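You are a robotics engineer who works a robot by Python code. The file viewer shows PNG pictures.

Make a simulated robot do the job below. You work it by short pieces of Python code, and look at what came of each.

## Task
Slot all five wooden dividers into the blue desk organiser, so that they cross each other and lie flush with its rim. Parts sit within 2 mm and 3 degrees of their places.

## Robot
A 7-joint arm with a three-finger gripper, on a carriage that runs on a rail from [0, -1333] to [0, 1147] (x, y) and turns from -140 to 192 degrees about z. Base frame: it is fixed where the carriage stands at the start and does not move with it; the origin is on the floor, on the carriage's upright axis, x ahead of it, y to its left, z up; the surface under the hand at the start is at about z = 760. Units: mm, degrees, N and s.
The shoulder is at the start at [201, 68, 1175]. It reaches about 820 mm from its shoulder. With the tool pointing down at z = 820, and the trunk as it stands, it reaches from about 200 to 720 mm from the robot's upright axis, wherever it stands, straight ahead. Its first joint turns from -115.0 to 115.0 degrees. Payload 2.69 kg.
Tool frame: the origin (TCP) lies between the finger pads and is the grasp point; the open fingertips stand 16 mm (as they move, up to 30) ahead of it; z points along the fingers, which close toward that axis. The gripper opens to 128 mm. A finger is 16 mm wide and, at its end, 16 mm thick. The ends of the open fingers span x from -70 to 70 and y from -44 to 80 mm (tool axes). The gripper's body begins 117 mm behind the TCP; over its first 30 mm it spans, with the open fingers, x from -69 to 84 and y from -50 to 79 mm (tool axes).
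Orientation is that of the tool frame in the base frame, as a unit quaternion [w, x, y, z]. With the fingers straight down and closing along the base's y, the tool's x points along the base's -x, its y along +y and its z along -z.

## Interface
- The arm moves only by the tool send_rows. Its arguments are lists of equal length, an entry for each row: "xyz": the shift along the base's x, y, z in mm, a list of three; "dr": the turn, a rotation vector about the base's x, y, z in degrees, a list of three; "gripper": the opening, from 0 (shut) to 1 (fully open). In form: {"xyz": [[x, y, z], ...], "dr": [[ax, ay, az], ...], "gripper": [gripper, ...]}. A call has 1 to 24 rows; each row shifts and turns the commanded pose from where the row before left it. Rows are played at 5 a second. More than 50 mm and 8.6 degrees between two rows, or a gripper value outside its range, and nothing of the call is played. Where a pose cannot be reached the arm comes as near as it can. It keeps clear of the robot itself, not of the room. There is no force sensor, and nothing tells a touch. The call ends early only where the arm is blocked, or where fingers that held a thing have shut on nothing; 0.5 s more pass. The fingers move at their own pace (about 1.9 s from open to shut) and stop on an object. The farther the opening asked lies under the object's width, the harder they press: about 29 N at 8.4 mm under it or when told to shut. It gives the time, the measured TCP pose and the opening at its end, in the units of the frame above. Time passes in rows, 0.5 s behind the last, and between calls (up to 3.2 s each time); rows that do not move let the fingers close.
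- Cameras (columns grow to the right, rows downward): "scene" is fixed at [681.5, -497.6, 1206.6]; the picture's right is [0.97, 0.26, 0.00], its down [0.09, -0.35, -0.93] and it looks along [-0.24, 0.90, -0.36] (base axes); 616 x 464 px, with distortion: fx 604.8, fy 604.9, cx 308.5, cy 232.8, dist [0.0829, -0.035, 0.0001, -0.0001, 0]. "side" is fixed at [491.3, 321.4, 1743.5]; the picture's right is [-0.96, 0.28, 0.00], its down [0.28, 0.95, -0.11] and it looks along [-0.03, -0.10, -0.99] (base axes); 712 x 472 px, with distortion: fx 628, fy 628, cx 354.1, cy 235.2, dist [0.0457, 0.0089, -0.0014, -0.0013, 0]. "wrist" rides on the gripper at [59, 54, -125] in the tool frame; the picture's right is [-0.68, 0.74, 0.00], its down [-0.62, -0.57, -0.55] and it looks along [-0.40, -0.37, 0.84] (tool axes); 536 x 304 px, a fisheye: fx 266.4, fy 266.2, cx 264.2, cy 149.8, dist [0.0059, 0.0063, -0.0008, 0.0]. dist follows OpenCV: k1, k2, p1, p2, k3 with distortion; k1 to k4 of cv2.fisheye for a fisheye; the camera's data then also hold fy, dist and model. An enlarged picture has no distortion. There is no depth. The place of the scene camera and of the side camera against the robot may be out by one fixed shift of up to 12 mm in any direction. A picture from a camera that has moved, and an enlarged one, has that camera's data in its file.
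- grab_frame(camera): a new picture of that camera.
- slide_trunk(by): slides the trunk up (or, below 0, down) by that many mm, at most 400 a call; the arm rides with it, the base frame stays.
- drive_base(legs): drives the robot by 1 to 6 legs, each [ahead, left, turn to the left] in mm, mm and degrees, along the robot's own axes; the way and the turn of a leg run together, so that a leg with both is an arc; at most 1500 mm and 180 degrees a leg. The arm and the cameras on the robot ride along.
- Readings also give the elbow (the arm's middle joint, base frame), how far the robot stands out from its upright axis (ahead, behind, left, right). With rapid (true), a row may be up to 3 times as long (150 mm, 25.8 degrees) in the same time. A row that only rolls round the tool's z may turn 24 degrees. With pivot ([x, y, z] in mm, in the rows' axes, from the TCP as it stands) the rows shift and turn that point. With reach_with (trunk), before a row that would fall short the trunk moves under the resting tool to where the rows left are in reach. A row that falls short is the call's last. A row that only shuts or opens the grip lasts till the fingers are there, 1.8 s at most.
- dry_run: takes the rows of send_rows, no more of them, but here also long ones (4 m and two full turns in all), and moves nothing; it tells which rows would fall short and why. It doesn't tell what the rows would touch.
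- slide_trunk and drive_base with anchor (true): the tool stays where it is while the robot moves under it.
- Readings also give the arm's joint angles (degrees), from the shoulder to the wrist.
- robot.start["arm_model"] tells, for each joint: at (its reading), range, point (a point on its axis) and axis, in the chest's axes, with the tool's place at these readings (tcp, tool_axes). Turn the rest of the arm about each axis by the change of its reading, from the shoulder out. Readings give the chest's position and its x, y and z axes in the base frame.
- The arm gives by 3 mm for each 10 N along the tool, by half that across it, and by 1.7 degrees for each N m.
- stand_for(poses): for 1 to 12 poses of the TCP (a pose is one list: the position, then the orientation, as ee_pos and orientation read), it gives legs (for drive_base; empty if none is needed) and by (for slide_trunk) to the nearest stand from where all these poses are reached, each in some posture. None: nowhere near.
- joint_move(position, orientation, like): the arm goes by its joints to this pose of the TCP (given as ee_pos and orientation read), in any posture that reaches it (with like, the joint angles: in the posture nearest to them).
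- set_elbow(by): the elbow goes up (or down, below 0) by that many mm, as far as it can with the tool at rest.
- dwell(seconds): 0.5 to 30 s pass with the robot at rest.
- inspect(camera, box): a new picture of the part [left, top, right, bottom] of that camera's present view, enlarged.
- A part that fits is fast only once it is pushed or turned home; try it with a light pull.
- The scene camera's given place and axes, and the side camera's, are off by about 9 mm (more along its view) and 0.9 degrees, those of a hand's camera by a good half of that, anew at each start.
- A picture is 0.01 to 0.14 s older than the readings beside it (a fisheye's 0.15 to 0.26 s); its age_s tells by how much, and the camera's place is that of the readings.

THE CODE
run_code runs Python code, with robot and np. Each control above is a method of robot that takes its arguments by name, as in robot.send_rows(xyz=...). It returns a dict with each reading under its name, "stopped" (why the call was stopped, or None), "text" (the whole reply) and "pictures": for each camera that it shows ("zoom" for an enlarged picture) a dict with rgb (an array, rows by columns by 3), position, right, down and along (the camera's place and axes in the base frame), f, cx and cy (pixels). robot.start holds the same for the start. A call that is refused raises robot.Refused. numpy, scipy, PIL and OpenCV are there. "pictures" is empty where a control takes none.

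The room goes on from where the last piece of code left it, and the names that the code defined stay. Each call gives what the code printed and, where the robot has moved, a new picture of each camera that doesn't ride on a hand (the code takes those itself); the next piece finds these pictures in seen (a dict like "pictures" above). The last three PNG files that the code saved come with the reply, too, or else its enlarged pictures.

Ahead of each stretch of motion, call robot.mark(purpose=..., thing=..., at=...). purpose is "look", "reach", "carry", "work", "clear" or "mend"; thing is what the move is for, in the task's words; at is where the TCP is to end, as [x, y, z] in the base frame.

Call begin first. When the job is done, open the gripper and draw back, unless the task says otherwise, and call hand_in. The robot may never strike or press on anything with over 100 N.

Request:
begin()

```text
The code runs in /workdir/runs/start0.
time: 0.0
ee_pos: [568.7, 163.6, 1041.2]
orientation: [-0.001, 0.001, 1.0, 0.0]
grip_width: 127.9
joint angles: [-25.8, 11.3, 29.0, 96.8, -17.2, 63.6, -2.7]
elbow: [364.4, 113.4, 1429.7]
trunk travel left (down, up): [-812.0, 178.0]
robot x, y, heading: [2.8, 1.2, 0.1]
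stands out: [649.0, 218.0, 1357.0, 1543.0]
chest position: [-0.0, 1.1, 1195.3]
chest axes: [[1.0, 0.0, 0.0], [0.0, 1.0, 0.0], [0.0, 0.0, 1.0]]
at 0 s; pictures: scene, side
```

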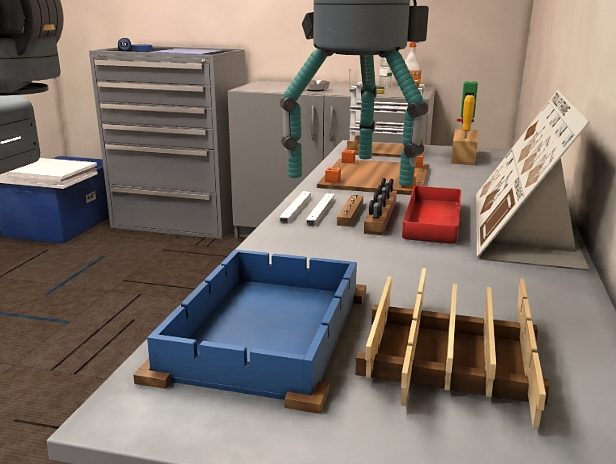

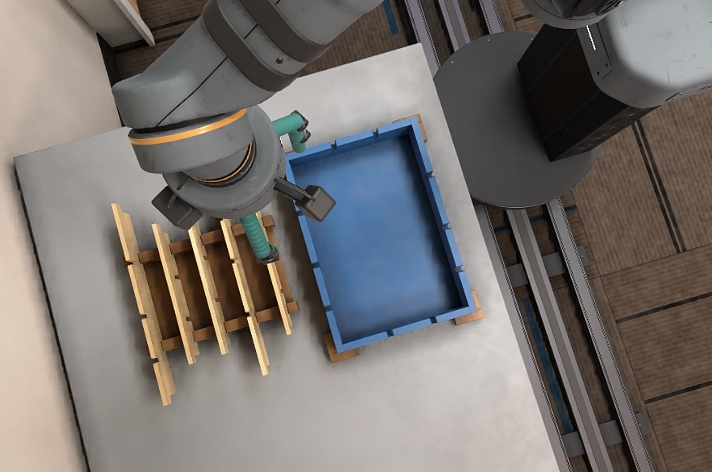

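```python
from PIL import Image
import cv2
print(robot.start.keys())
print(robot.start['text'])
print(robot.start['arm_model'])
def save(p,name):
    Image.fromarray(np.asarray(p['rgb']).astype(np.uint8)).save(name)
r=robot.inspect(camera='scene',box=[340,250,570,440]); zs1=r['pictures']['zoom']; save(zs1,'a.png')
print({k:v for k,v in zs1.items() if k!='rgb'}, zs1['rgb'].shape)
r=robot.inspect(camera='scene',box=[120,230,380,430]); zs2=r['pictures']['zoom']; save(zs2,'b.png')
r=robot.grab_frame(camera='wrist'); w0=r['pictures']['wrist']; save(w0,'c.png')
print({k:v for k,v in w0.items() if k!='rgb'})
```

```text
dict_keys(['stopped', 'text', 'time', 'ee_pos', 'orientation', 'grip_width', 'joint angles', 'elbow', 'trunk travel left (down, up)', 'robot x, y, heading', 'stands out', 'chest position', 'chest axes', 'pictures', 'arm_model'])
time: 0.0
ee_pos: [568.7, 163.6, 1041.2]
orientation: [-0.001, 0.001, 1.0, 0.0]
grip_width: 127.9
joint angles: [-25.8, 11.3, 29.0, 96.8, -17.2, 63.6, -2.7]
elbow: [364.4, 113.4, 1429.7]
trunk travel left (down, up): [-812.0, 178.0]
robot x, y, heading: [2.8, 1.2, 0.1]
stands out: [649.0, 218.0, 1357.0, 1543.0]
chest position: [-0.0, 1.1, 1195.3]
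chest axes: [[1.0, 0.0, 0.0], [0.0, 1.0, 0.0], [0.0, 0.0, 1.0]]
{'at': [-25.79, 11.28, 28.97, 96.75, -17.22, 63.58, -2.72], 'range': [[-112.0, 112.0], [-135.0, 135.0], [-18.0, 155.0], [2.0, 147.0], [-164.0, 164.0], [-164.0, 164.0], [-172.0, 172.0]], 'point': [[60.0, 0.0, -100.0], [201.4, 68.3, -20.0], [201.4, 68.3, 0.0], [365.8, 110.8, 234.3], [444.3, 131.1, 219.2], [568.8, 163.4, 126.6], [568.8, 163.4, 56.6]], 'axis': [[0.0, 0.0, -1.0], [0.0, 0.0, -1.0], [-0.2505, 0.9681, 0.0], [-0.2505, 0.9681, 0.0], [0.7859, 0.2033, -0.5839], [0.041, 0.865, -0.5001], [-0.0001, 0.0001, -1.0]], 'slides': [False, False, False, False, False, False, False], 'tcp': [568.8, 163.4, -153.4], 'tool_axes': [[-1.0, 0.0, 0.0001], [0.0, 1.0, 0.0001], [-0.0001, 0.0001, -1.0]]}
{'position': array([ 681.5, -497.6, 1206.6]), 'right': array([0.9664, 0.257 , 0.    ]), 'down': array([ 0.0919, -0.3455, -0.9339]), 'along': array([-0.24  ,  0.9025, -0.3575]), 'f': 1483.9, 'cx': -46.9, 'cy': -41.6, 'age_s': 0.022} (462, 616, 3)
{'position': array([ 508.7,  215.7, 1165.8]), 'right': array([6.767e-01, 7.363e-01, 5.000e-04]), 'down': array([ 0.6155, -0.5659,  0.5485]), 'along': array([ 0.4041, -0.371 , -0.8362]), 'f': 266.4, 'cx': 264.2, 'cy': 149.8, 'fy': 266.2, 'dist': array([ 0.0059,  0.0063, -0.0008,  0.    ]), 'model': 'fisheye', 'age_s': 0.211}
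at 0 s; pictures: a.png, b.png, c.png
```

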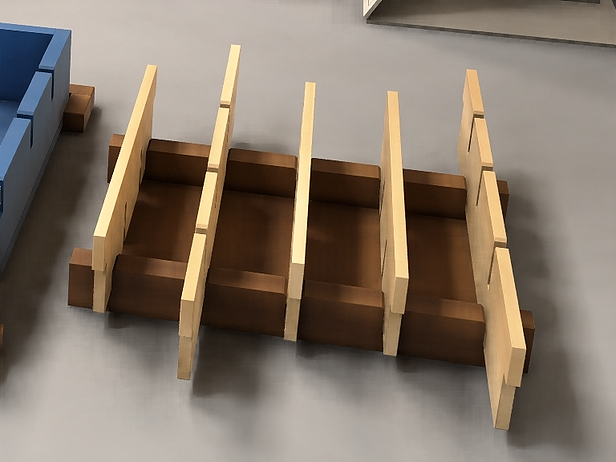

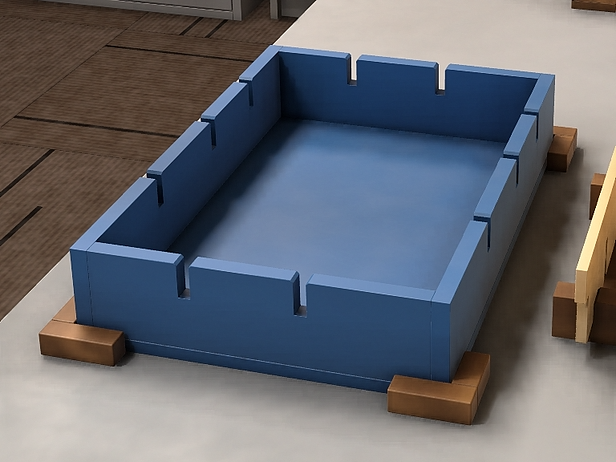

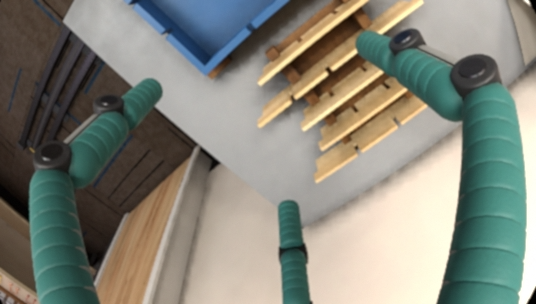

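```python
r=robot.inspect(camera='side',box=[90,190,330,420]); zt1=r['pictures']['zoom']; save(zt1,'a.png')
print({k:v for k,v in zt1.items() if k!='rgb'}, zt1['rgb'].shape)
r=robot.inspect(camera='side',box=[270,100,500,370]); zt2=r['pictures']['zoom']; save(zt2,'b.png')
print({k:v for k,v in zt2.items() if k!='rgb'}, zt2['rgb'].shape)
r=robot.inspect(camera='wrist',box=[230,0,450,190]); zw=r['pictures']['zoom']; save(zw,'c.png')
print({k:v for k,v in zw.items() if k!='rgb'}, zw['rgb'].shape)
print({k:v for k,v in zs2.items() if k!='rgb'})
for c in ['scene','side']: print({k:v for k,v in robot.start['pictures'][c].items() if k!='rgb'})
```

```text
{'position': array([ 491.3,  321.4, 1743.5]), 'right': array([-0.9598,  0.2807,  0.    ]), 'down': array([ 0.2791,  0.9543, -0.1073]), 'along': array([-0.0301, -0.103 , -0.9942]), 'f': 1299.6, 'cx': 651.2, 'cy': 93.3, 'age_s': 0.045} (475, 712, 3)
{'position': array([ 491.3,  321.4, 1743.5]), 'right': array([-0.9598,  0.2807,  0.    ]), 'down': array([ 0.2791,  0.9543, -0.1073]), 'along': array([-0.0301, -0.103 , -0.9942]), 'f': 1106.3, 'cx': 301.5, 'cy': 237.3, 'age_s': 0.045} (475, 712, 3)
{'position': array([ 508.7,  215.7, 1165.8]), 'right': array([6.767e-01, 7.363e-01, 5.000e-04]), 'down': array([ 0.6155, -0.5659,  0.5485]), 'along': array([ 0.4041, -0.371 , -0.8362]), 'f': 486.1, 'cx': 70.0, 'cy': 411.5, 'age_s': 0.211} (536, 536, 3)
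{'position': array([ 681.5, -497.6, 1206.6]), 'right': array([0.9664, 0.257 , 0.    ]), 'down': array([ 0.0919, -0.3455, -0.9339]), 'along': array([-0.24  ,  0.9025, -0.3575]), 'f': 1410.0, 'cx': 442.7, 'cy': 6.5, 'age_s': 0.022}
{'position': array([ 681.5, -497.6, 1206.6]), 'right': array([0.9664, 0.257 , 0.    ]), 'down': array([ 0.0919, -0.3455, -0.9339]), 'along': array([-0.24  ,  0.9025, -0.3575]), 'f': 604.8, 'cx': 308.5, 'cy': 232.8, 'fy': 604.9, 'dist': array([ 0.0829, -0.035 ,  0.0001, -0.0001,  0.    ]), 'model': 'radial', 'age_s': 0.022}
{'position': array([ 491.3,  321.4, 1743.5]), 'right': array([-0.9598,  0.2807,  0.    ]), 'down': array([ 0.2791,  0.9543, -0.1073]), 'along': array([-0.0301, -0.103 , -0.9942]), 'f': 628.0, 'cx': 354.1, 'cy': 235.2, 'fy': 628.0, 'dist': array([ 0.0457,  0.0089, -0.0014, -0.0013,  0.    ]), 'model': 'radial', 'age_s': 0.045}
at 0 s; pictures: a.png, b.png, c.png
```

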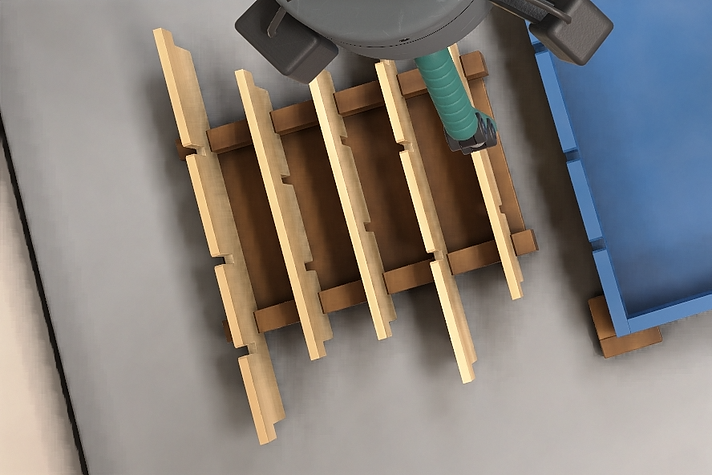

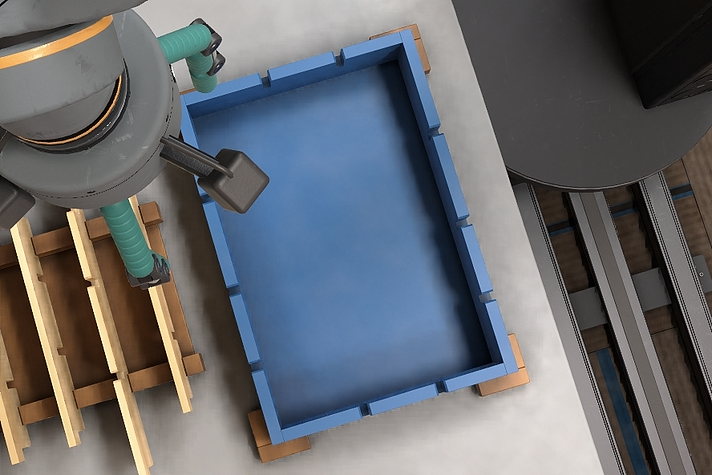

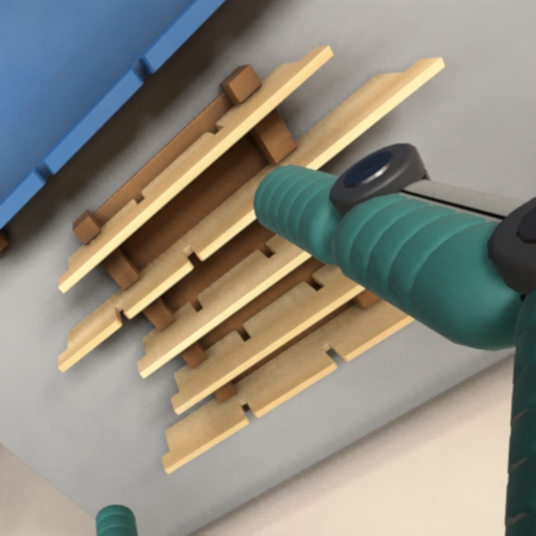

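```python
from scipy.spatial.transform import Rotation as Rot
from scipy.optimize import least_squares
np.set_printoptions(precision=2,suppress=True,linewidth=160)
def camR(p):
    R=np.array([p['right'],p['down'],p['along']],float).T
    u,s,vt=np.linalg.svd(R); return u@vt
def ray(p,uv):
    d=np.array([(uv[0]-p['cx'])/p['f'],(uv[1]-p['cy'])/p['f'],1.]); d=camR(p)@d
    return np.array(p['position'],float),d/np.linalg.norm(d)
def tri(obs):
    A=np.zeros((3,3));b=np.zeros(3);rs=[ray(p,uv) for p,uv in obs]
    for o,d in rs:
        M=np.eye(3)-np.outer(d,d);A+=M;b+=M@o
    X=np.linalg.solve(A,b)
    return X,[round(float(np.linalg.norm(np.cross(X-o,d))),1) for o,d in rs]
def onz(p,uv,z):
    o,d=ray(p,uv); return o+d*(z-o[2])/d[2]
print(tri([(zs2,(70,249)),(zt2,(410,29))]))
print(tri([(zs2,(270,45)),(zt2,(518,370))]))
print(tri([(zs2,(555,74)),(zt2,(272,444))]))
print('div far ends')
for a,b in [((152,65),(517,298)),((236,45),(468,381)),((311,83),(383,338)),((392,92),(316,359)),((472,70),(266,443))]:
    print(tri([(zs1,a),(zt1,b)]))
print('near')
for a,b in [((402,278),(240,71)),((518,348),(158,29))]:
    print(tri([(zs1,a),(zt1,b)]))
for uv in [(70,249),(450,304),(555,74),(270,45),(184,263),(302,280),(355,54),(444,64),(148,170),(203,115),(243,77),(481,218),(511,155),(530,112)]:
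    print(uv,onz(zs2,uv,825))
```

```text
(array([324.  ,  79.77, 820.68]), [0.2, 0.2])
(array([319.83, 382.1 , 815.53]), [1.6, 1.6])
(array([531.2 , 382.63, 816.56]), [3.7, 3.7])
div far ends
(array([590.52, 337.48, 818.66]), [4.1, 4.1])
(array([638.42, 383.2 , 818.01]), [4.7, 4.7])
(array([687.16, 337.98, 818.56]), [5.1, 5.1])
(array([735.  , 338.91, 818.46]), [6.0, 6.0])
(array([782.98, 384.92, 817.95]), [6.1, 6.1])
near
(array([735.9 , 128.01, 822.18]), [4.8, 4.8])
(array([783.58,  82.84, 823.77]), [5.4, 5.4])
(70, 249) [328.24  73.31 825.  ]
(450, 304) [533.13  74.2  825.  ]
(555, 74) [530.99 362.39 825.  ]
(270, 45) [326.94 360.84 825.  ]
(184, 263) [391.64  75.83 825.  ]
(302, 280) [455.78  76.13 825.  ]
(355, 54) [390.11 360.72 825.  ]
(444, 64) [454.45 359.63 825.  ]
(148, 170) [328.14 164.95 825.  ]
(203, 115) [328.47 242.05 825.  ]
(243, 77) [330.03 303.78 825.  ]
(481, 218) [528.14 160.15 825.  ]
(511, 155) [527.88 237.85 825.  ]
(530, 112) [526.77 299.36 825.  ]
at 0 s; pictures: none, as the robot has not moved
```

```python
def Rdown(yaw,lean=0):
    R0=np.array([[-1,0,0],[0,1,0],[0,0,-1.]]).T
    return Rot.from_euler('y',-lean,degrees=True).as_matrix()@Rot.from_euler('z',yaw,degrees=True).as_matrix()@R0
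def q_of(R):
    x,y,z,w=Rot.from_matrix(R).as_quat(); return [w,x,y,z]
def R_of(q):
    return Rot.from_quat([q[1],q[2],q[3],q[0]]).as_matrix()
for x in [700,720,730,740,760,780]:
    for lean in [0,5,10,15]:
        try:
            r=robot.stand_for(poses=[[x,233,825]+q_of(Rdown(-90,lean))])
            print(x,lean,r['text'].replace('\n',' | '))
        except Exception as e: print(x,lean,e)
for uv in [(62,290),(330,50),(62,368),(443,63),(142,375),(176,411),(168,470)]:
    print(uv,onz(zw,uv,818))
```

```text
700 0 legs: [[0.0, 149.8, 0.0]] | by: 0.0
700 5 legs: [[0.0, 149.8, 0.0]] | by: 0.0
700 10 legs: [[0.0, 149.8, 0.0]] | by: -100.0
700 15 legs: [[0.0, 74.8, 0.0]] | by: -100.0
720 0 legs: [[0.0, 150.1, 0.0], [0.0, 0.0, -15.0]] | by: 0.0
720 5 legs: [[0.0, 149.8, 0.0]] | by: 0.0
720 10 legs: [[0.0, 149.8, 0.0]] | by: -100.0
720 15 legs: [[0.0, 149.8, 0.0]] | by: -100.0
730 0 legs: None | by: None
730 5 legs: [[0.0, 149.8, 0.0]] | by: 0.0
730 10 legs: [[0.0, 149.8, 0.0]] | by: -100.0
730 15 legs: [[0.0, 149.8, 0.0]] | by: -100.0
740 0 legs: None | by: None
740 5 legs: [[0.0, 149.8, 0.0]] | by: -100.0
740 10 legs: [[0.0, 149.8, 0.0]] | by: -100.0
740 15 legs: [[0.0, 149.8, 0.0]] | by: -100.0
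760 0 legs: None | by: None
760 5 legs: None | by: None
760 10 legs: [[0.0, 149.8, 0.0]] | by: -100.0
760 15 legs: [[0.0, 149.8, 0.0]] | by: -100.0
780 0 legs: None | by: None
780 5 legs: None | by: None
780 10 legs: None | by: None
780 15 legs: [[0.0, 149.8, 0.0]] | by: -100.0
(62, 290) [594.16 129.37 818.  ]
(330, 50) [594.91 339.79 818.  ]
(62, 368) [641.46  85.11 818.  ]
(443, 63) [645.12 385.43 818.  ]
(142, 375) [690.33 128.73 818.  ]
(176, 411) [737.78 128.49 818.  ]
(168, 470) [786.29  84.45 818.  ]
at 0 s; pictures: scene, side
```

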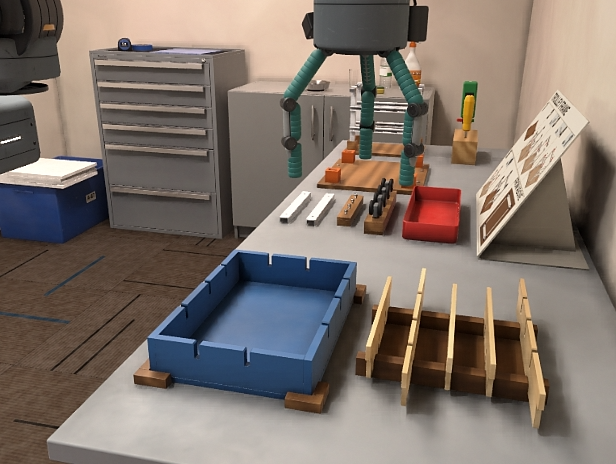

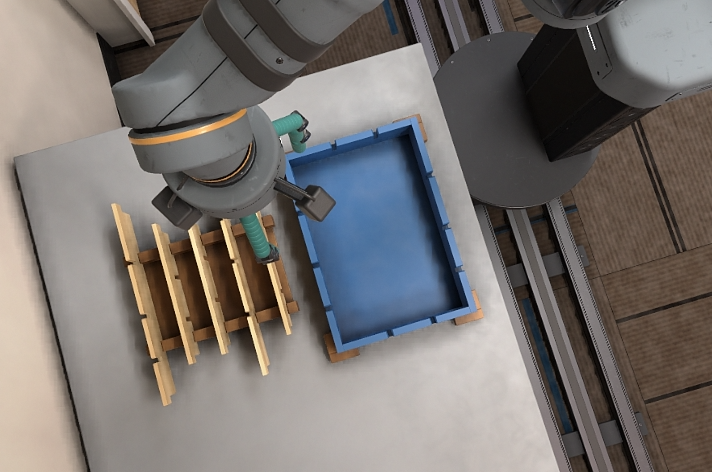

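```python
p0=np.array(robot.start['ee_pos'])
for x in [720,728,732,736,740,745,760]:
    r=robot.dry_run(xyz=[list(np.array([x,0,915])-p0)],dr=[[0,0,-90]],gripper=[1])
    print(x,r['text'].replace('\n',' | '))
print(r.keys())
```

```text
720 every row is in reach
728 every row is in reach
732 every row is in reach
736 every row is in reach
740 every row is in reach
745 every row is in reach
760 would fall short: row 1 (row 1: the arm is stretched; short by 27.0 mm and 8.0 degrees; no clear posture reaches the last pose from here; it does with the tool turned by [11.0, -11.0, 0.0] degrees about the base axes; with reach_with the robot looks for a place from which the rows are in reach)
dict_keys(['stopped', 'text', 'would fall short', 'pictures'])
at 0 s; pictures: scene, side
```

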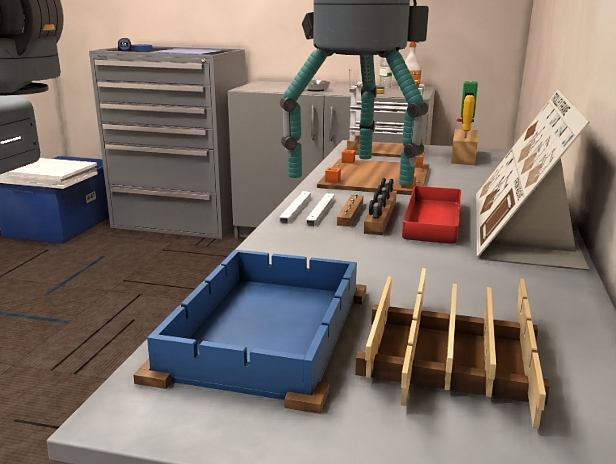

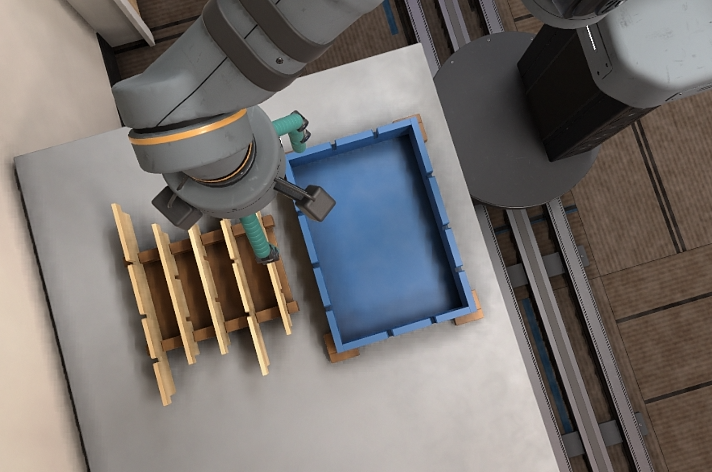

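```python
def zoom(cam,box):
    return robot.inspect(camera=cam,box=[int(round(b)) for b in box])['pictures']['zoom']
z=zoom('scene',[395,335,498,412]); save(z,'a.png')
z=zoom('scene',[465,340,568,432]); save(z,'b.png')
z=zoom('scene',[260,60,450,200]); save(z,'c.png')
```

```text
at 0 s; pictures: a.png, b.png, c.png
```

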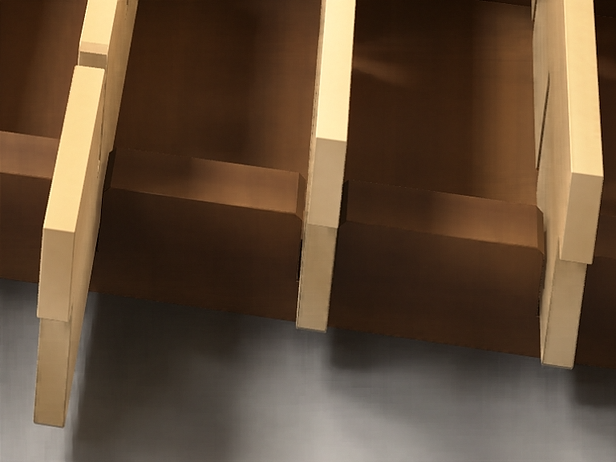

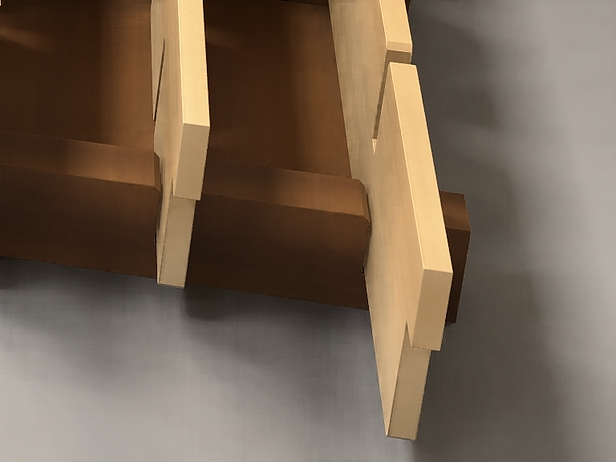

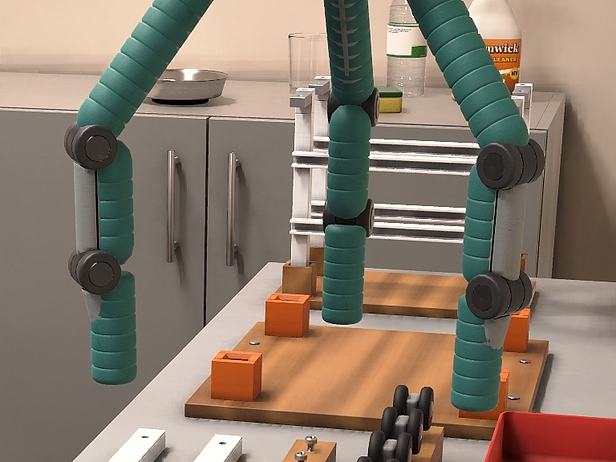

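```python
SZ={'scene':(616,464),'side':(712,472),'wrist':(536,304)}
def mosaic(cam,box,k=5.0,F=None):
    W,H=SZ[cam]
    tw,th=(W/k,H/k) if cam!='wrist' else (W/k,W/k)
    nx=max(1,int(np.ceil((box[2]-box[0]-tw)/(tw*0.85)))+1); ny=max(1,int(np.ceil((box[3]-box[1]-th)/(th*0.85)))+1)
    tiles=[]
    for x in (np.linspace(box[0],box[2]-tw,nx) if nx>1 else [(box[0]+box[2]-tw)/2]):
        for y in (np.linspace(box[1],box[3]-th,ny) if ny>1 else [(box[1]+box[3]-th)/2]):
            x=min(max(x,0),W-tw); y=min(max(y,0),H-th)
            tiles.append(zoom(cam,[x,y,x+tw,y+th]))
    F=F or {'scene':604.8,'side':628.,'wrist':266.4}[cam]*k
    lo=np.min([[-t['cx']/t['f'],-t['cy']/t['f']] for t in tiles],0)
    hi=np.max([[(t['rgb'].shape[1]-1-t['cx'])/t['f'],(t['rgb'].shape[0]-1-t['cy'])/t['f']] for t in tiles],0)
    lo=np.maximum(lo,-2);hi=np.minimum(hi,2)
    cx,cy=-lo*F; w,h=((hi-lo)*F).astype(int)
    acc=np.zeros((h,w,3),np.float32); wt=np.zeros((h,w),np.float32)
    for t in tiles:
        s=F/t['f']; M=np.array([[s,0,cx-s*t['cx']],[0,s,cy-s*t['cy']]])
        hh,ww=t['rgb'].shape[:2]
        m=np.outer(np.minimum(np.arange(hh),np.arange(hh)[::-1]).clip(0,40),np.minimum(np.arange(ww),np.arange(ww)[::-1]).clip(0,40)).astype(np.float32)
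        mm=cv2.warpAffine(m,M,(w,h))
        acc+=cv2.warpAffine(np.asarray(t['rgb'],np.float32),M,(w,h),flags=cv2.INTER_LINEAR,borderMode=cv2.BORDER_REPLICATE)*mm[...,None]; wt+=mm
    out={k_:np.array(tiles[0][k_],float) for k_ in ['position','right','down','along']}
    out.update(rgb=(acc/np.maximum(wt,1e-6)[...,None]).clip(0,255).astype(np.uint8),f=F,cx=cx,cy=cy,cam=cam)
    return out
import time
t=time.time()
MS0=mosaic('scene',[125,240,560,435]); print(MS0['rgb'].shape,time.time()-t)
MT0=mosaic('side',[100,105,495,415]); print(MT0['rgb'].shape,time.time()-t)
MSf0=mosaic('scene',[270,80,440,195])
MW0=mosaic('wrist',[60,0,470,260],k=3.5); print(MW0['rgb'].shape,time.time()-t)
save(MS0,'a.png');save(MT0,'b.png');save(MW0,'c.png')
```

```text
(966, 2162, 3) 7.7983644008636475
(1552, 1962, 3) 19.1364004611969
(1360, 2077, 3) 27.76517343521118
at 0 s; pictures: b.png
```

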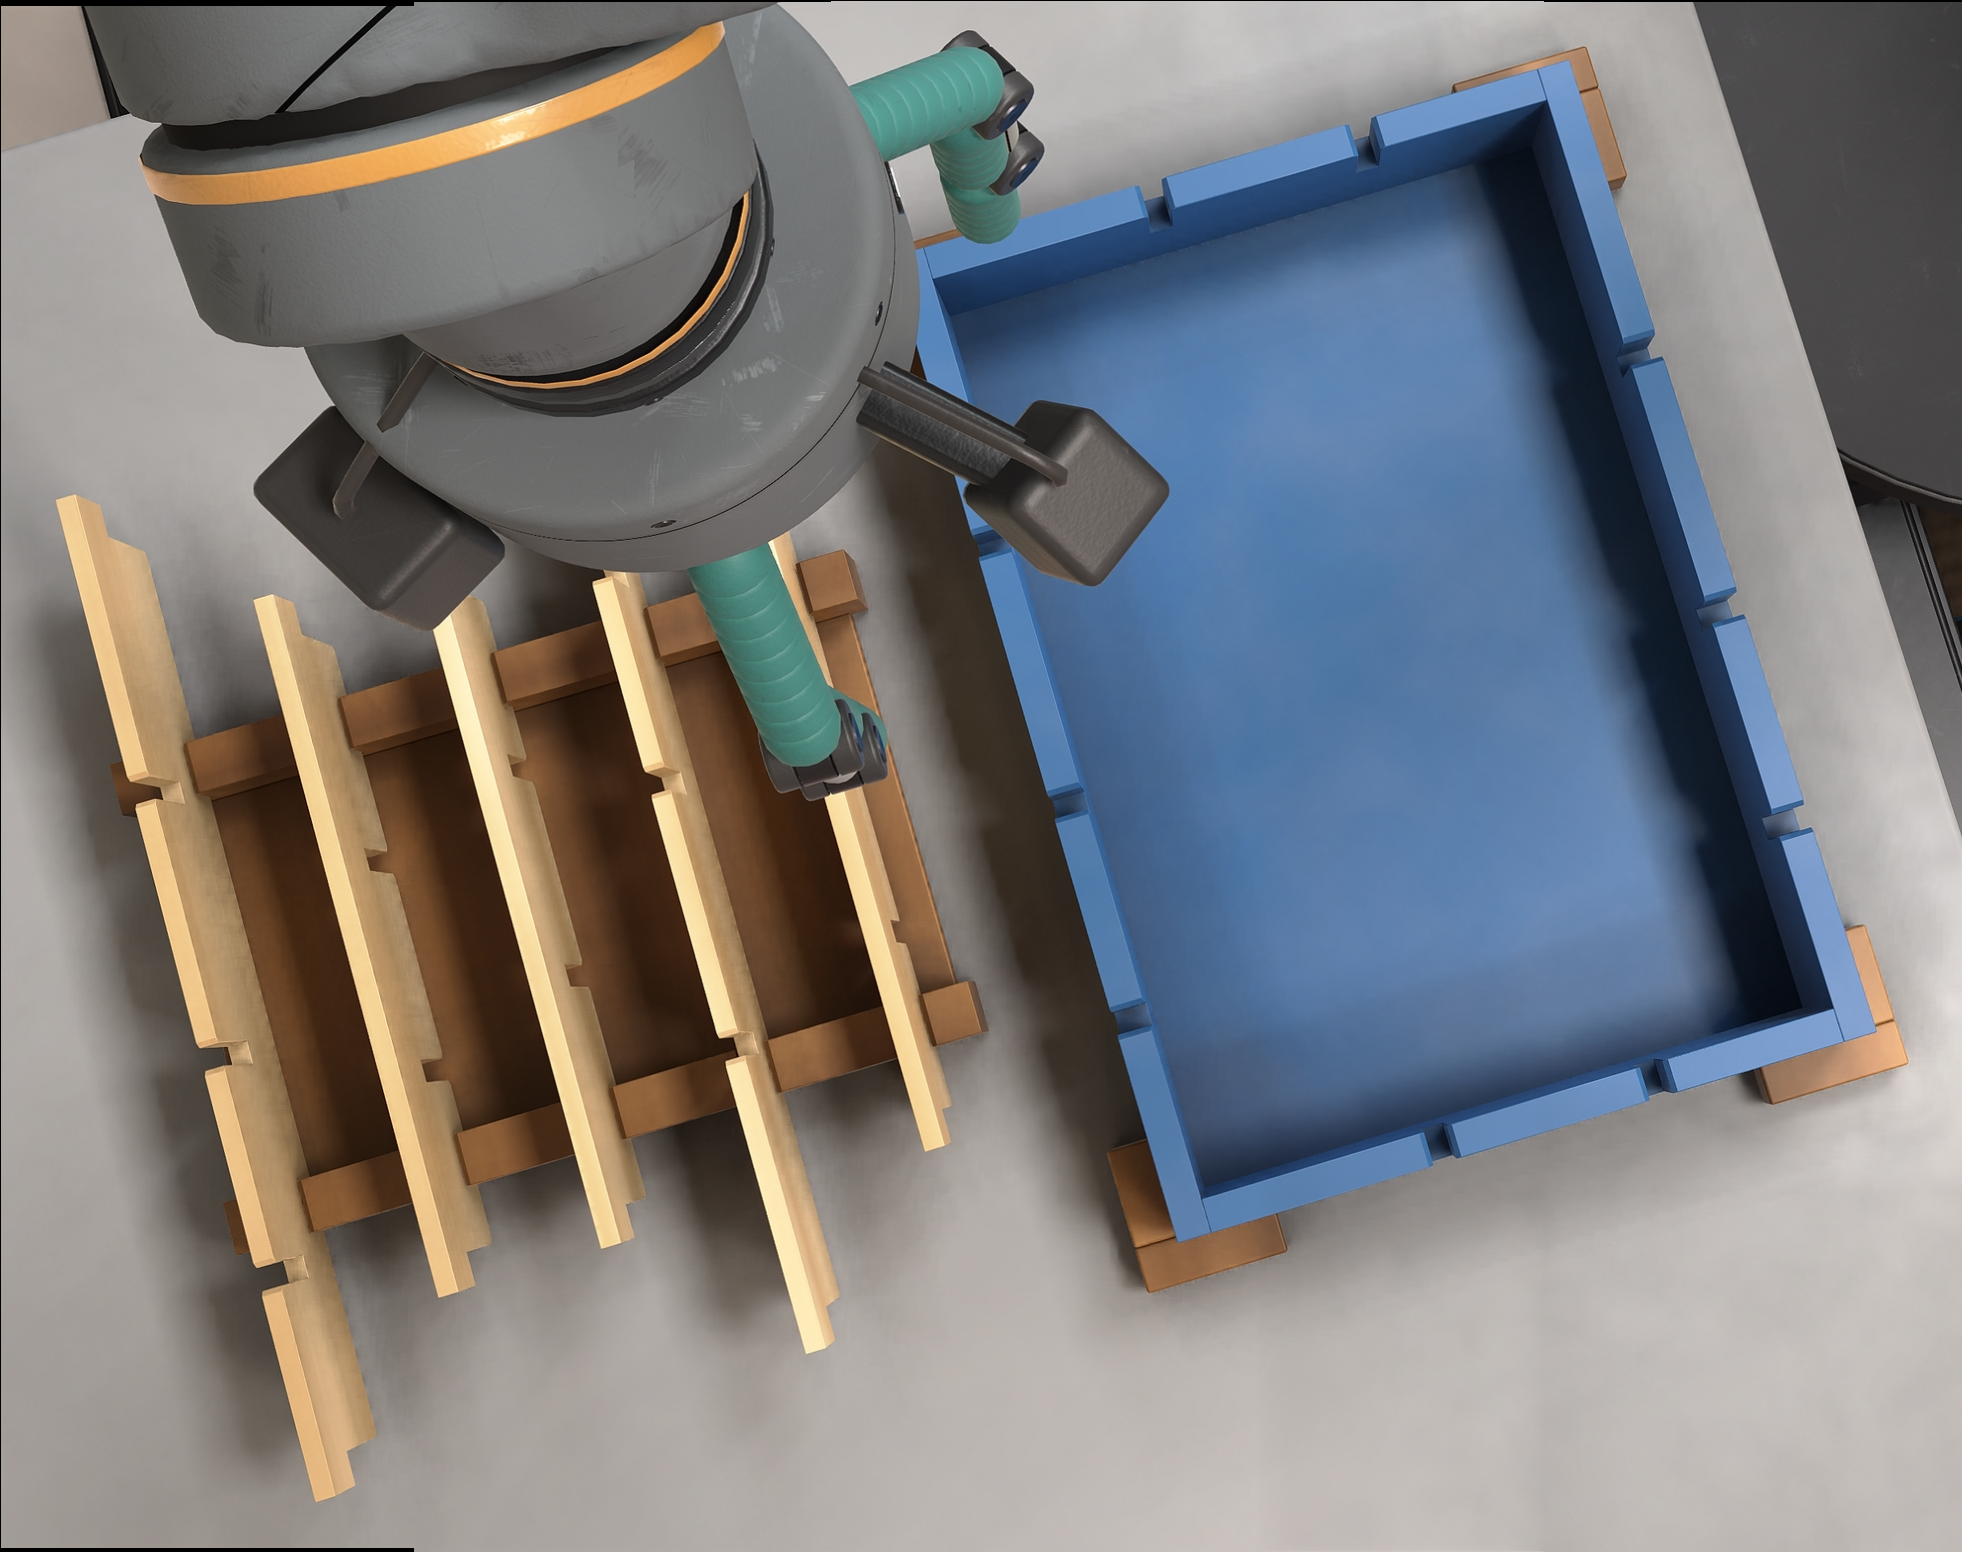

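```python
Image.fromarray(MS0['rgb'][:,:1250]).save('a.png')
Image.fromarray(MS0['rgb'][:,1100:]).save('b.png')
Image.fromarray(MW0['rgb'][:,100:2000]).save('c.png')
```

```text
at 0 s; pictures: a.png, b.png, c.png
```

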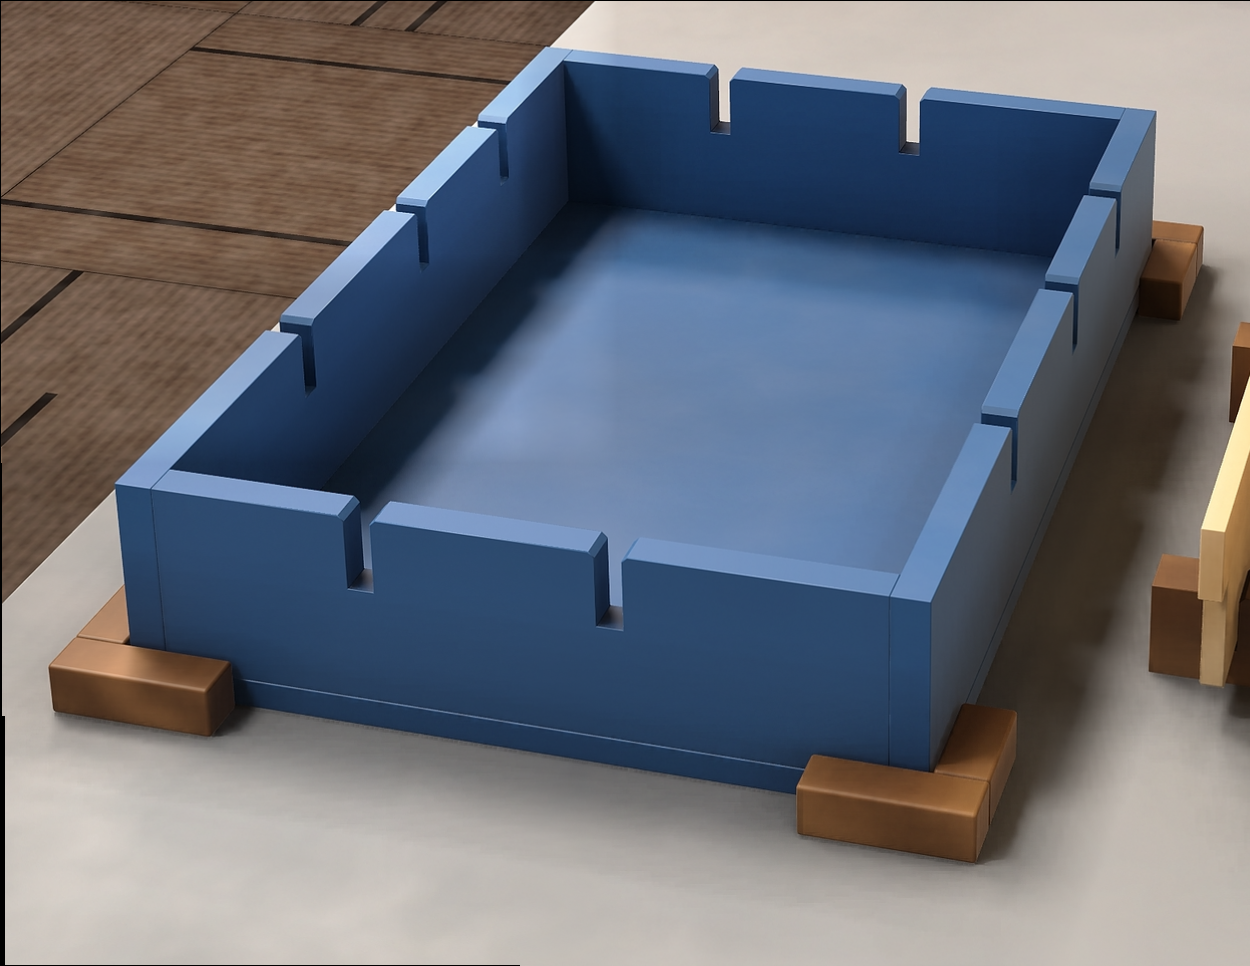

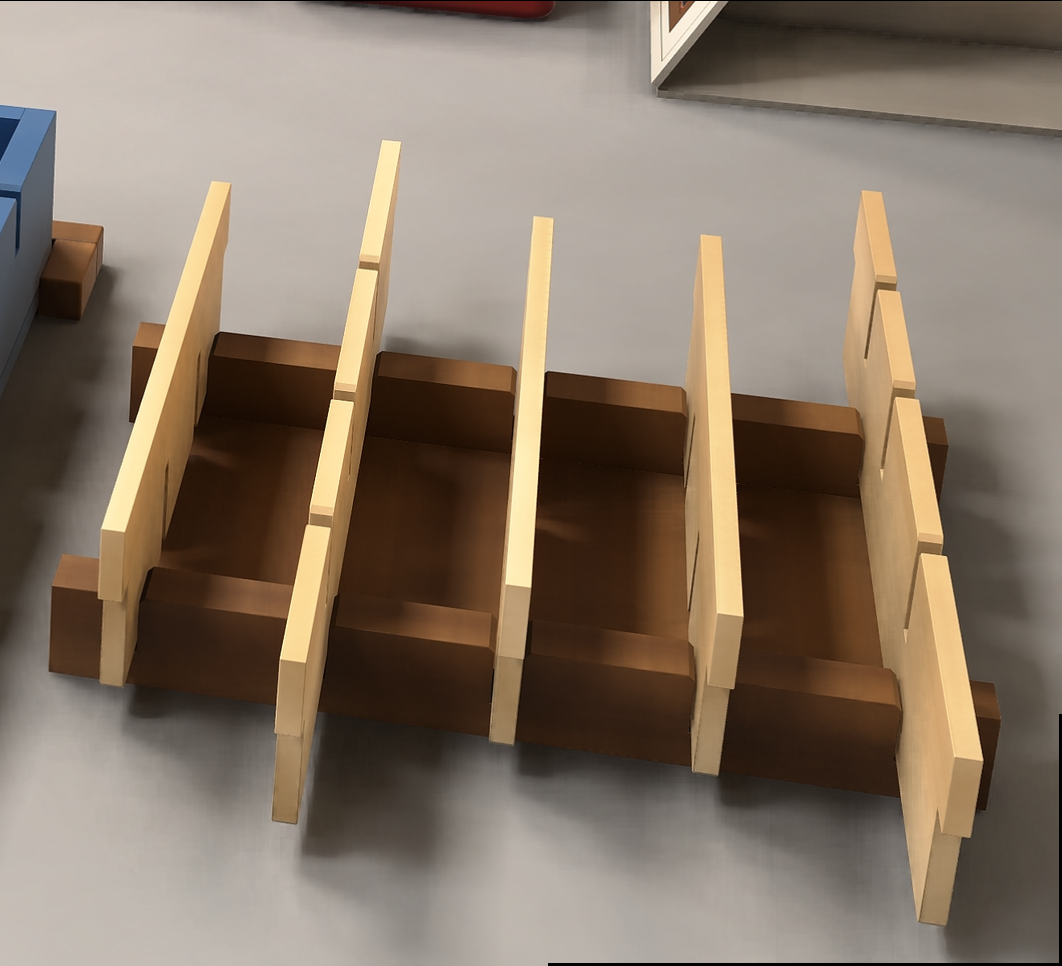

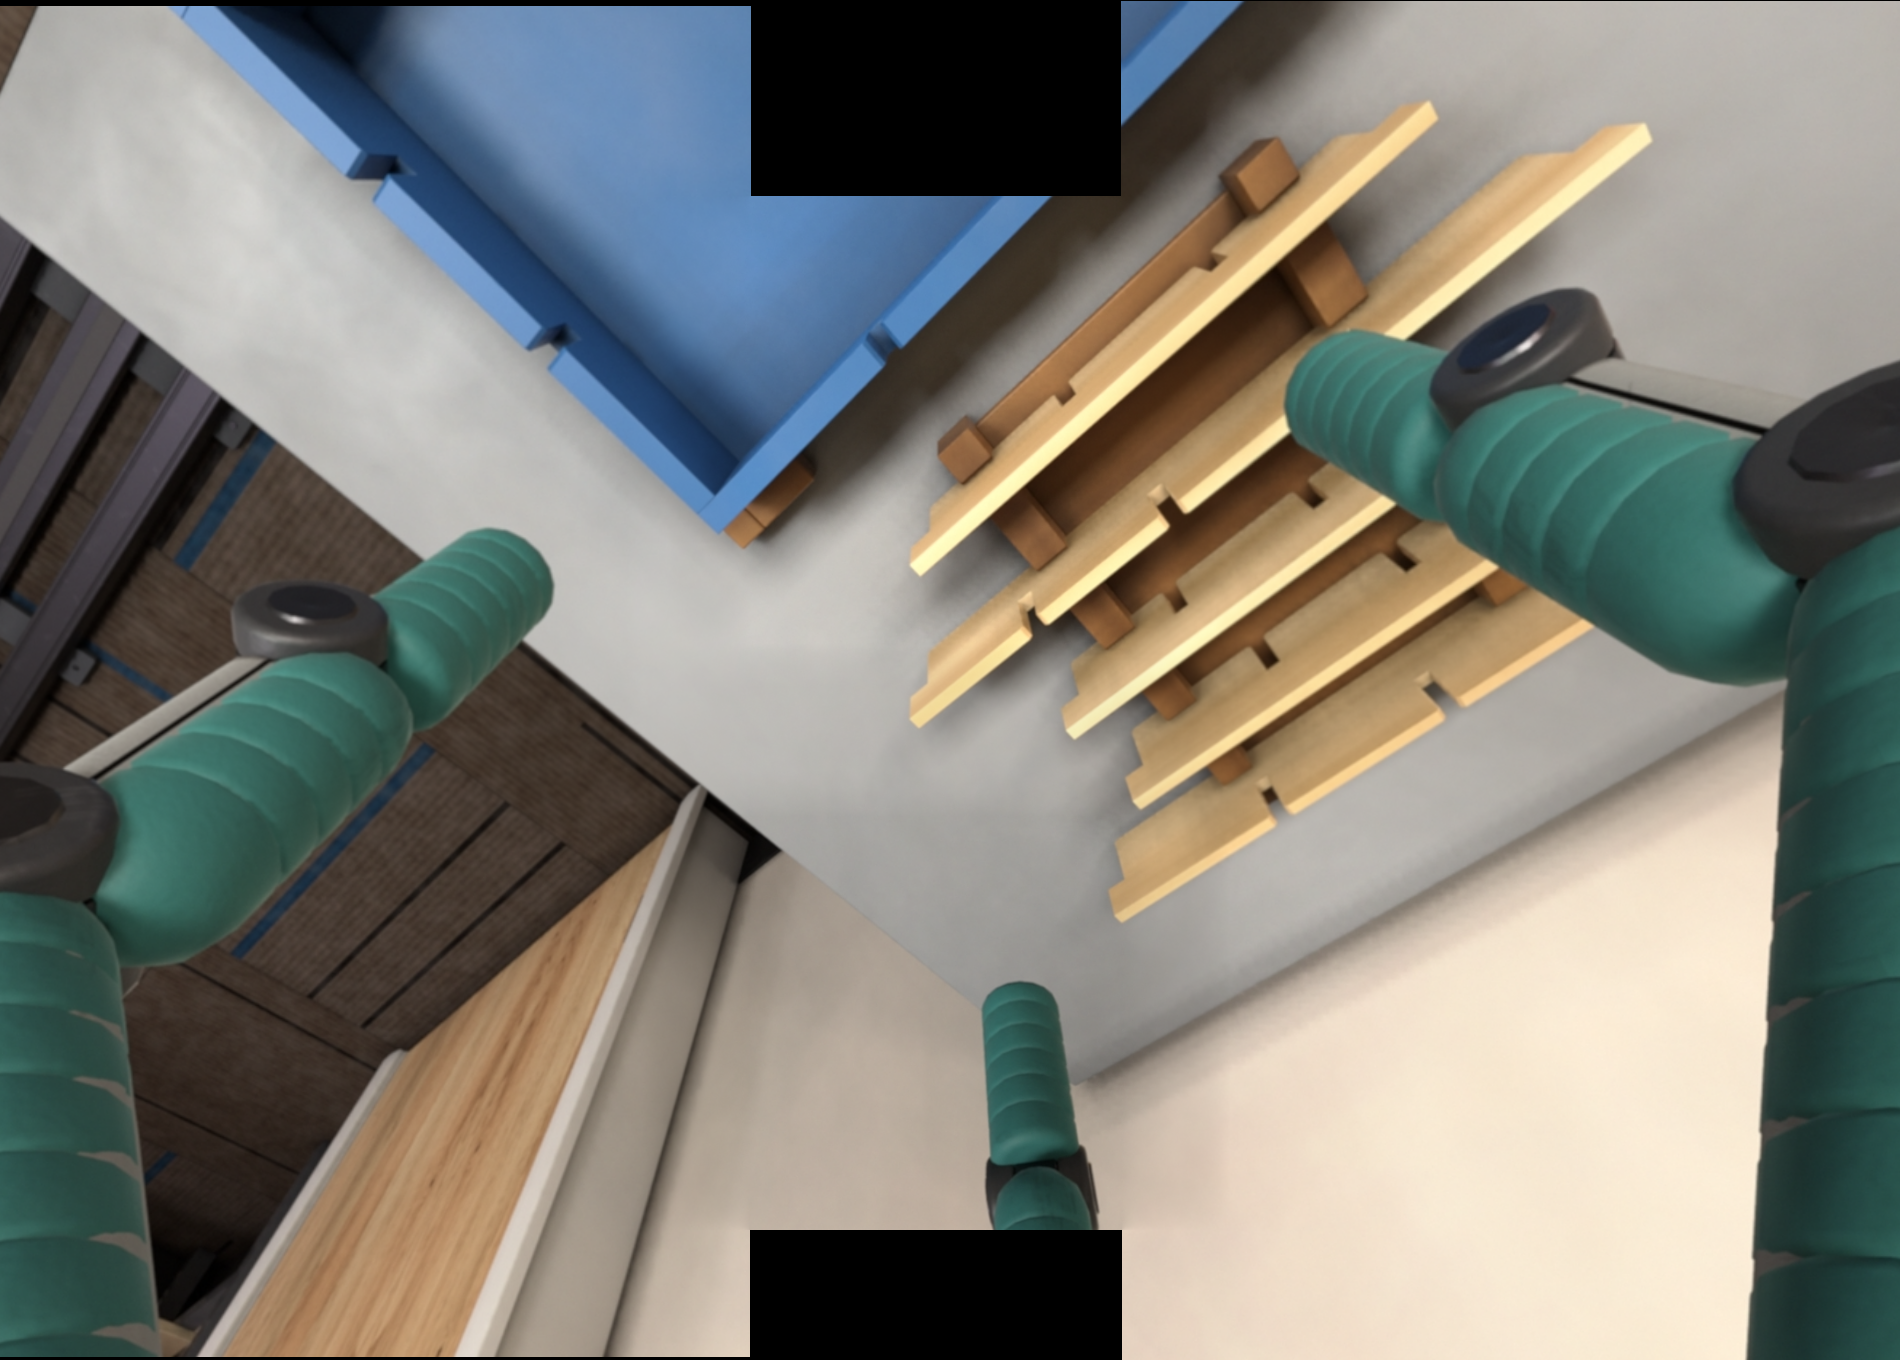

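```python
import copy
P=dict(box=np.array([426.,232,817,0]),W=np.array([210.]),L=np.array([300.]),tw=np.array([10.]),sx=np.array([-40.,26]),sy=np.array([-58.,24,88]),
       sw=np.array([7.]),sd=np.array([20.]),cw=np.array([2.]),ch=np.array([2.5]),H=np.array([48.]),
       Ll=np.array([300.]),Ls=np.array([210.]),t=np.array([6.]),h=np.array([48.]),el=np.array([12.]),eh=np.array([20.]),dw=np.array([7.]),dd=np.array([24.]),
       scene=np.zeros(6),side=np.zeros(6),wrist=np.zeros(6))
# divider pose: top centre xyz, yaw (deg, of its u axis), roll about u, pitch about v
for k,x,yaw in [('d1',592,90),('d2',640,-90),('d3',688,90),('d4',736,-90),('d5',784,90)]:
    P[k]=np.array([x,233.,818,yaw,0,0])
LONG={'d2','d5'}
def islong(k): return k[:2] in LONG
def objT(P,k):
    v=P[k]
    if k.startswith('box'): return Rot.from_euler('z',v[3],degrees=True).as_matrix(),v[:3]
    return Rot.from_euler('ZYX',[v[3],v[5],v[4]],degrees=True).as_matrix(),v[:3]
def camT(P,p):
    if '_R' not in p: p['_R']=camR(p)
    c=P[p['cam']]; R=p['_R']; o=p['position']+R@c[:3]; R=R@Rot.from_rotvec(np.radians(c[3:])).as_matrix()
    if p['cam']=='wrist' and p.get('pk') in P:
        e=P[p['pk']]; dR=Rot.from_rotvec(np.radians(e[3:])).as_matrix(); t0=POSE[p['pk']][1]
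        o=t0+e[:3]+dR@(o-t0); R=dR@R
    return R,o
def proj(P,p,X):
    R,o=camT(P,p); Y=(np.asarray(X,float)-o)@R
    return Y[...,:2]/Y[...,2:3]*p['f']+[p['cx'],p['cy']]
def W_(P,k,loc):
    R,t=objT(P,k); return np.asarray(loc,float)@R.T+t
POSE={}
pts=[]
def bp(a,b,inner=0): return lambda P:W_(P,'box',[a*(P['W'][0]/2-inner*P['tw'][0]),b*(P['L'][0]/2-inner*P['tw'][0]),0])
def de(k,far,bot=0):
    def f(P):
        s=np.sign(P[k][3])*(1 if far else -1); L=P['Ll' if islong(k) else 'Ls'][0]
        return W_(P,k,[s*(L/2-bot*P['el'][0]),0,-bot*P['h'][0]])
    return f
for f,uv in [(bp(-1,-1),(116,484)),(bp(1,-1),(931,602)),(bp(1,1),(1156,111)),(bp(-1,1),(546,47)),(bp(-1,-1,1),(171,470)),(bp(1,-1,1),(899,574)),(bp(1,1,1),(1119,121)),(bp(-1,1,1),(565,61))]: pts.append((MS0,f,uv))
for i,s,uv in [(0,-1,(348,588)),(0,1,(374,592)),(1,-1,(597,626)),(1,1,(623,630))]:
    pts.append((MS0,(lambda P,i=i,s=s:W_(P,'box',[P['sx'][i]+s*P['sw'][0]/2,-P['L'][0]/2,-P['sd'][0]])),uv))
for k,n,f_,b in [('d1',(112,531),(221,182),(112,684)),('d2',(293,660),(391,141),(284,822)),('d3',(518,586),(543,217),(502,743)),('d4',(730,615),(711,236),(706,773)),('d5',(968,758),(872,191),(932,924))]:
    for f,uv in [(de(k,0),n),(de(k,1),f_),(de(k,0,1),b)]: pts.append((MS0,f,(uv[0]+1100,uv[1])))
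for f,uv in [(bp(-1,-1),(1568,61)),(bp(-1,1),(1876,1031)),(bp(1,1),(1180,1241)),(bp(-1,-1,1),(1546,100)),(bp(-1,1,1),(1833,1009)),(bp(1,1,1),(1203,1199)),(bp(1,-1,1),(934,280)),
  (de('d1',1),(934,1148)),(de('d2',1),(818,1351)),(de('d3',1),(611,1245)),(de('d4',1),(449,1295)),(de('d4',0),(264,598)),(de('d5',1),(326,1499)),(de('d5',0),(66,497))]: pts.append((MT0,f,uv))
for a,i,uv in [(-1,0,(1641,352)),(-1,1,(1724,608)),(-1,2,(1793,821)),(1,0,(990,542)),(1,1,(1068,805)),(1,2,(1130,1019))]:
    pts.append((MT0,(lambda P,a=a,i=i:W_(P,'box',[a*(P['W'][0]-P['tw'][0])/2,P['sy'][i],0])),uv))
for f,uv in [(bp(1,-1),(719,532)),(bp(1,-1,1),(716,496)),(de('d1',0),(915,568)),(de('d1',1),(1433,110)),(de('d2',0),(915,721)),(de('d2',1),(1648,132)),(de('d3',0),(1070,732)),(de('d4',0),(1136,803)),(de('d5',0),(1118,917))]:
    pts.append((MW0,f,(uv[0]+100,uv[1])))
def solve(P,keys,resf,**kw):
    x0=np.concatenate([P[k] for k in keys]); idx=np.cumsum([0]+[len(P[k]) for k in keys])
    def un(x):
        Q=dict(P)
        for i,k in enumerate(keys): Q[k]=x[idx[i]:idx[i+1]]
        return Q
    s=least_squares(lambda d:resf(un(x0+d)),np.zeros_like(x0),**kw)
    try: sd=np.sqrt(np.diag(np.linalg.inv(s.jac.T@s.jac+1e-9*np.eye(len(x0)))))
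    except Exception: sd=x0*0
    return un(x0+s.x),{k:sd[idx[i]:idx[i+1]] for i,k in enumerate(keys)},s
def campri(P):
    return np.concatenate([P['scene']/[8,8,10,.55,.55,.55],P['side']/[8,8,10,.55,.55,.55],P['wrist']/[2.5,2.5,4,.3,.3,.3]])
def res0(P):
    r=[(proj(P,p,f(P))-uv)/1.5 for p,f,uv in pts]
    r.append(campri(P))
    for k in ['d1','d2','d3','d4','d5']: r.append([P[k][5]/.02,(P[k][2]-P['d1'][2])/.05])
    return np.concatenate(r)
keys=['box','W','L','tw','sx','sy','sw','sd','Ll','Ls','h','el','scene','side','wrist','d1','d2','d3','d4','d5']
P,SD,s=solve(P,keys,res0)
print(np.sqrt(np.mean(s.fun**2)))
for k in keys: print(k,P[k],SD[k])
```

```text
0.441553950549805
box [430.36 234.42 821.45  -0.05] [2.96 3.04 5.16 0.23]
W [209.25] [2.27]
L [299.49] [3.24]
tw [9.86] [0.2]
sx [-40.04  24.93] [0.56 0.43]
sy [-59.59  20.41  85.09] [0.74 0.42 0.98]
sw [6.78] [0.39]
sd [20.17] [0.37]
Ll [298.64] [3.24]
Ls [208.65] [2.27]
h [45.54] [6.4]
el [2.99] [9.21]
scene [-4.32  1.3  -8.18  0.41  0.68 -0.1 ] [3.82 4.3  7.53 0.06 0.22 0.11]
side [-0.61  3.23 11.44  0.04  0.03  0.36] [3.94 4.41 6.67 0.23 0.2  0.23]
wrist [ 0.4   0.24 -1.69 -0.29  0.16 -0.34] [2.34 2.38 3.37 0.2  0.26 0.23]
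d1 [594.04 234.2  823.37  89.84  -1.79  -0.  ] [2.94 2.96 5.14 0.25 1.92 0.02]
d2 [642.05 234.45 823.37 -90.03   0.57   0.  ] [3.14 3.03 5.14 0.24 0.97 0.02]
d3 [690.05 234.03 823.37  89.94  -0.14  -0.  ] [3.41 3.02 5.14 0.26 0.61 0.02]
d4 [738.08 234.11 823.36 -90.08  -0.54   0.  ] [3.72 3.06 5.14 0.26 1.25 0.02]
d5 [786.09 234.05 823.37  89.91   1.52   0.  ] [4.08 3.12 5.14 0.24 2.3  0.02]
at 0 s; pictures: none, as the robot has not moved
```

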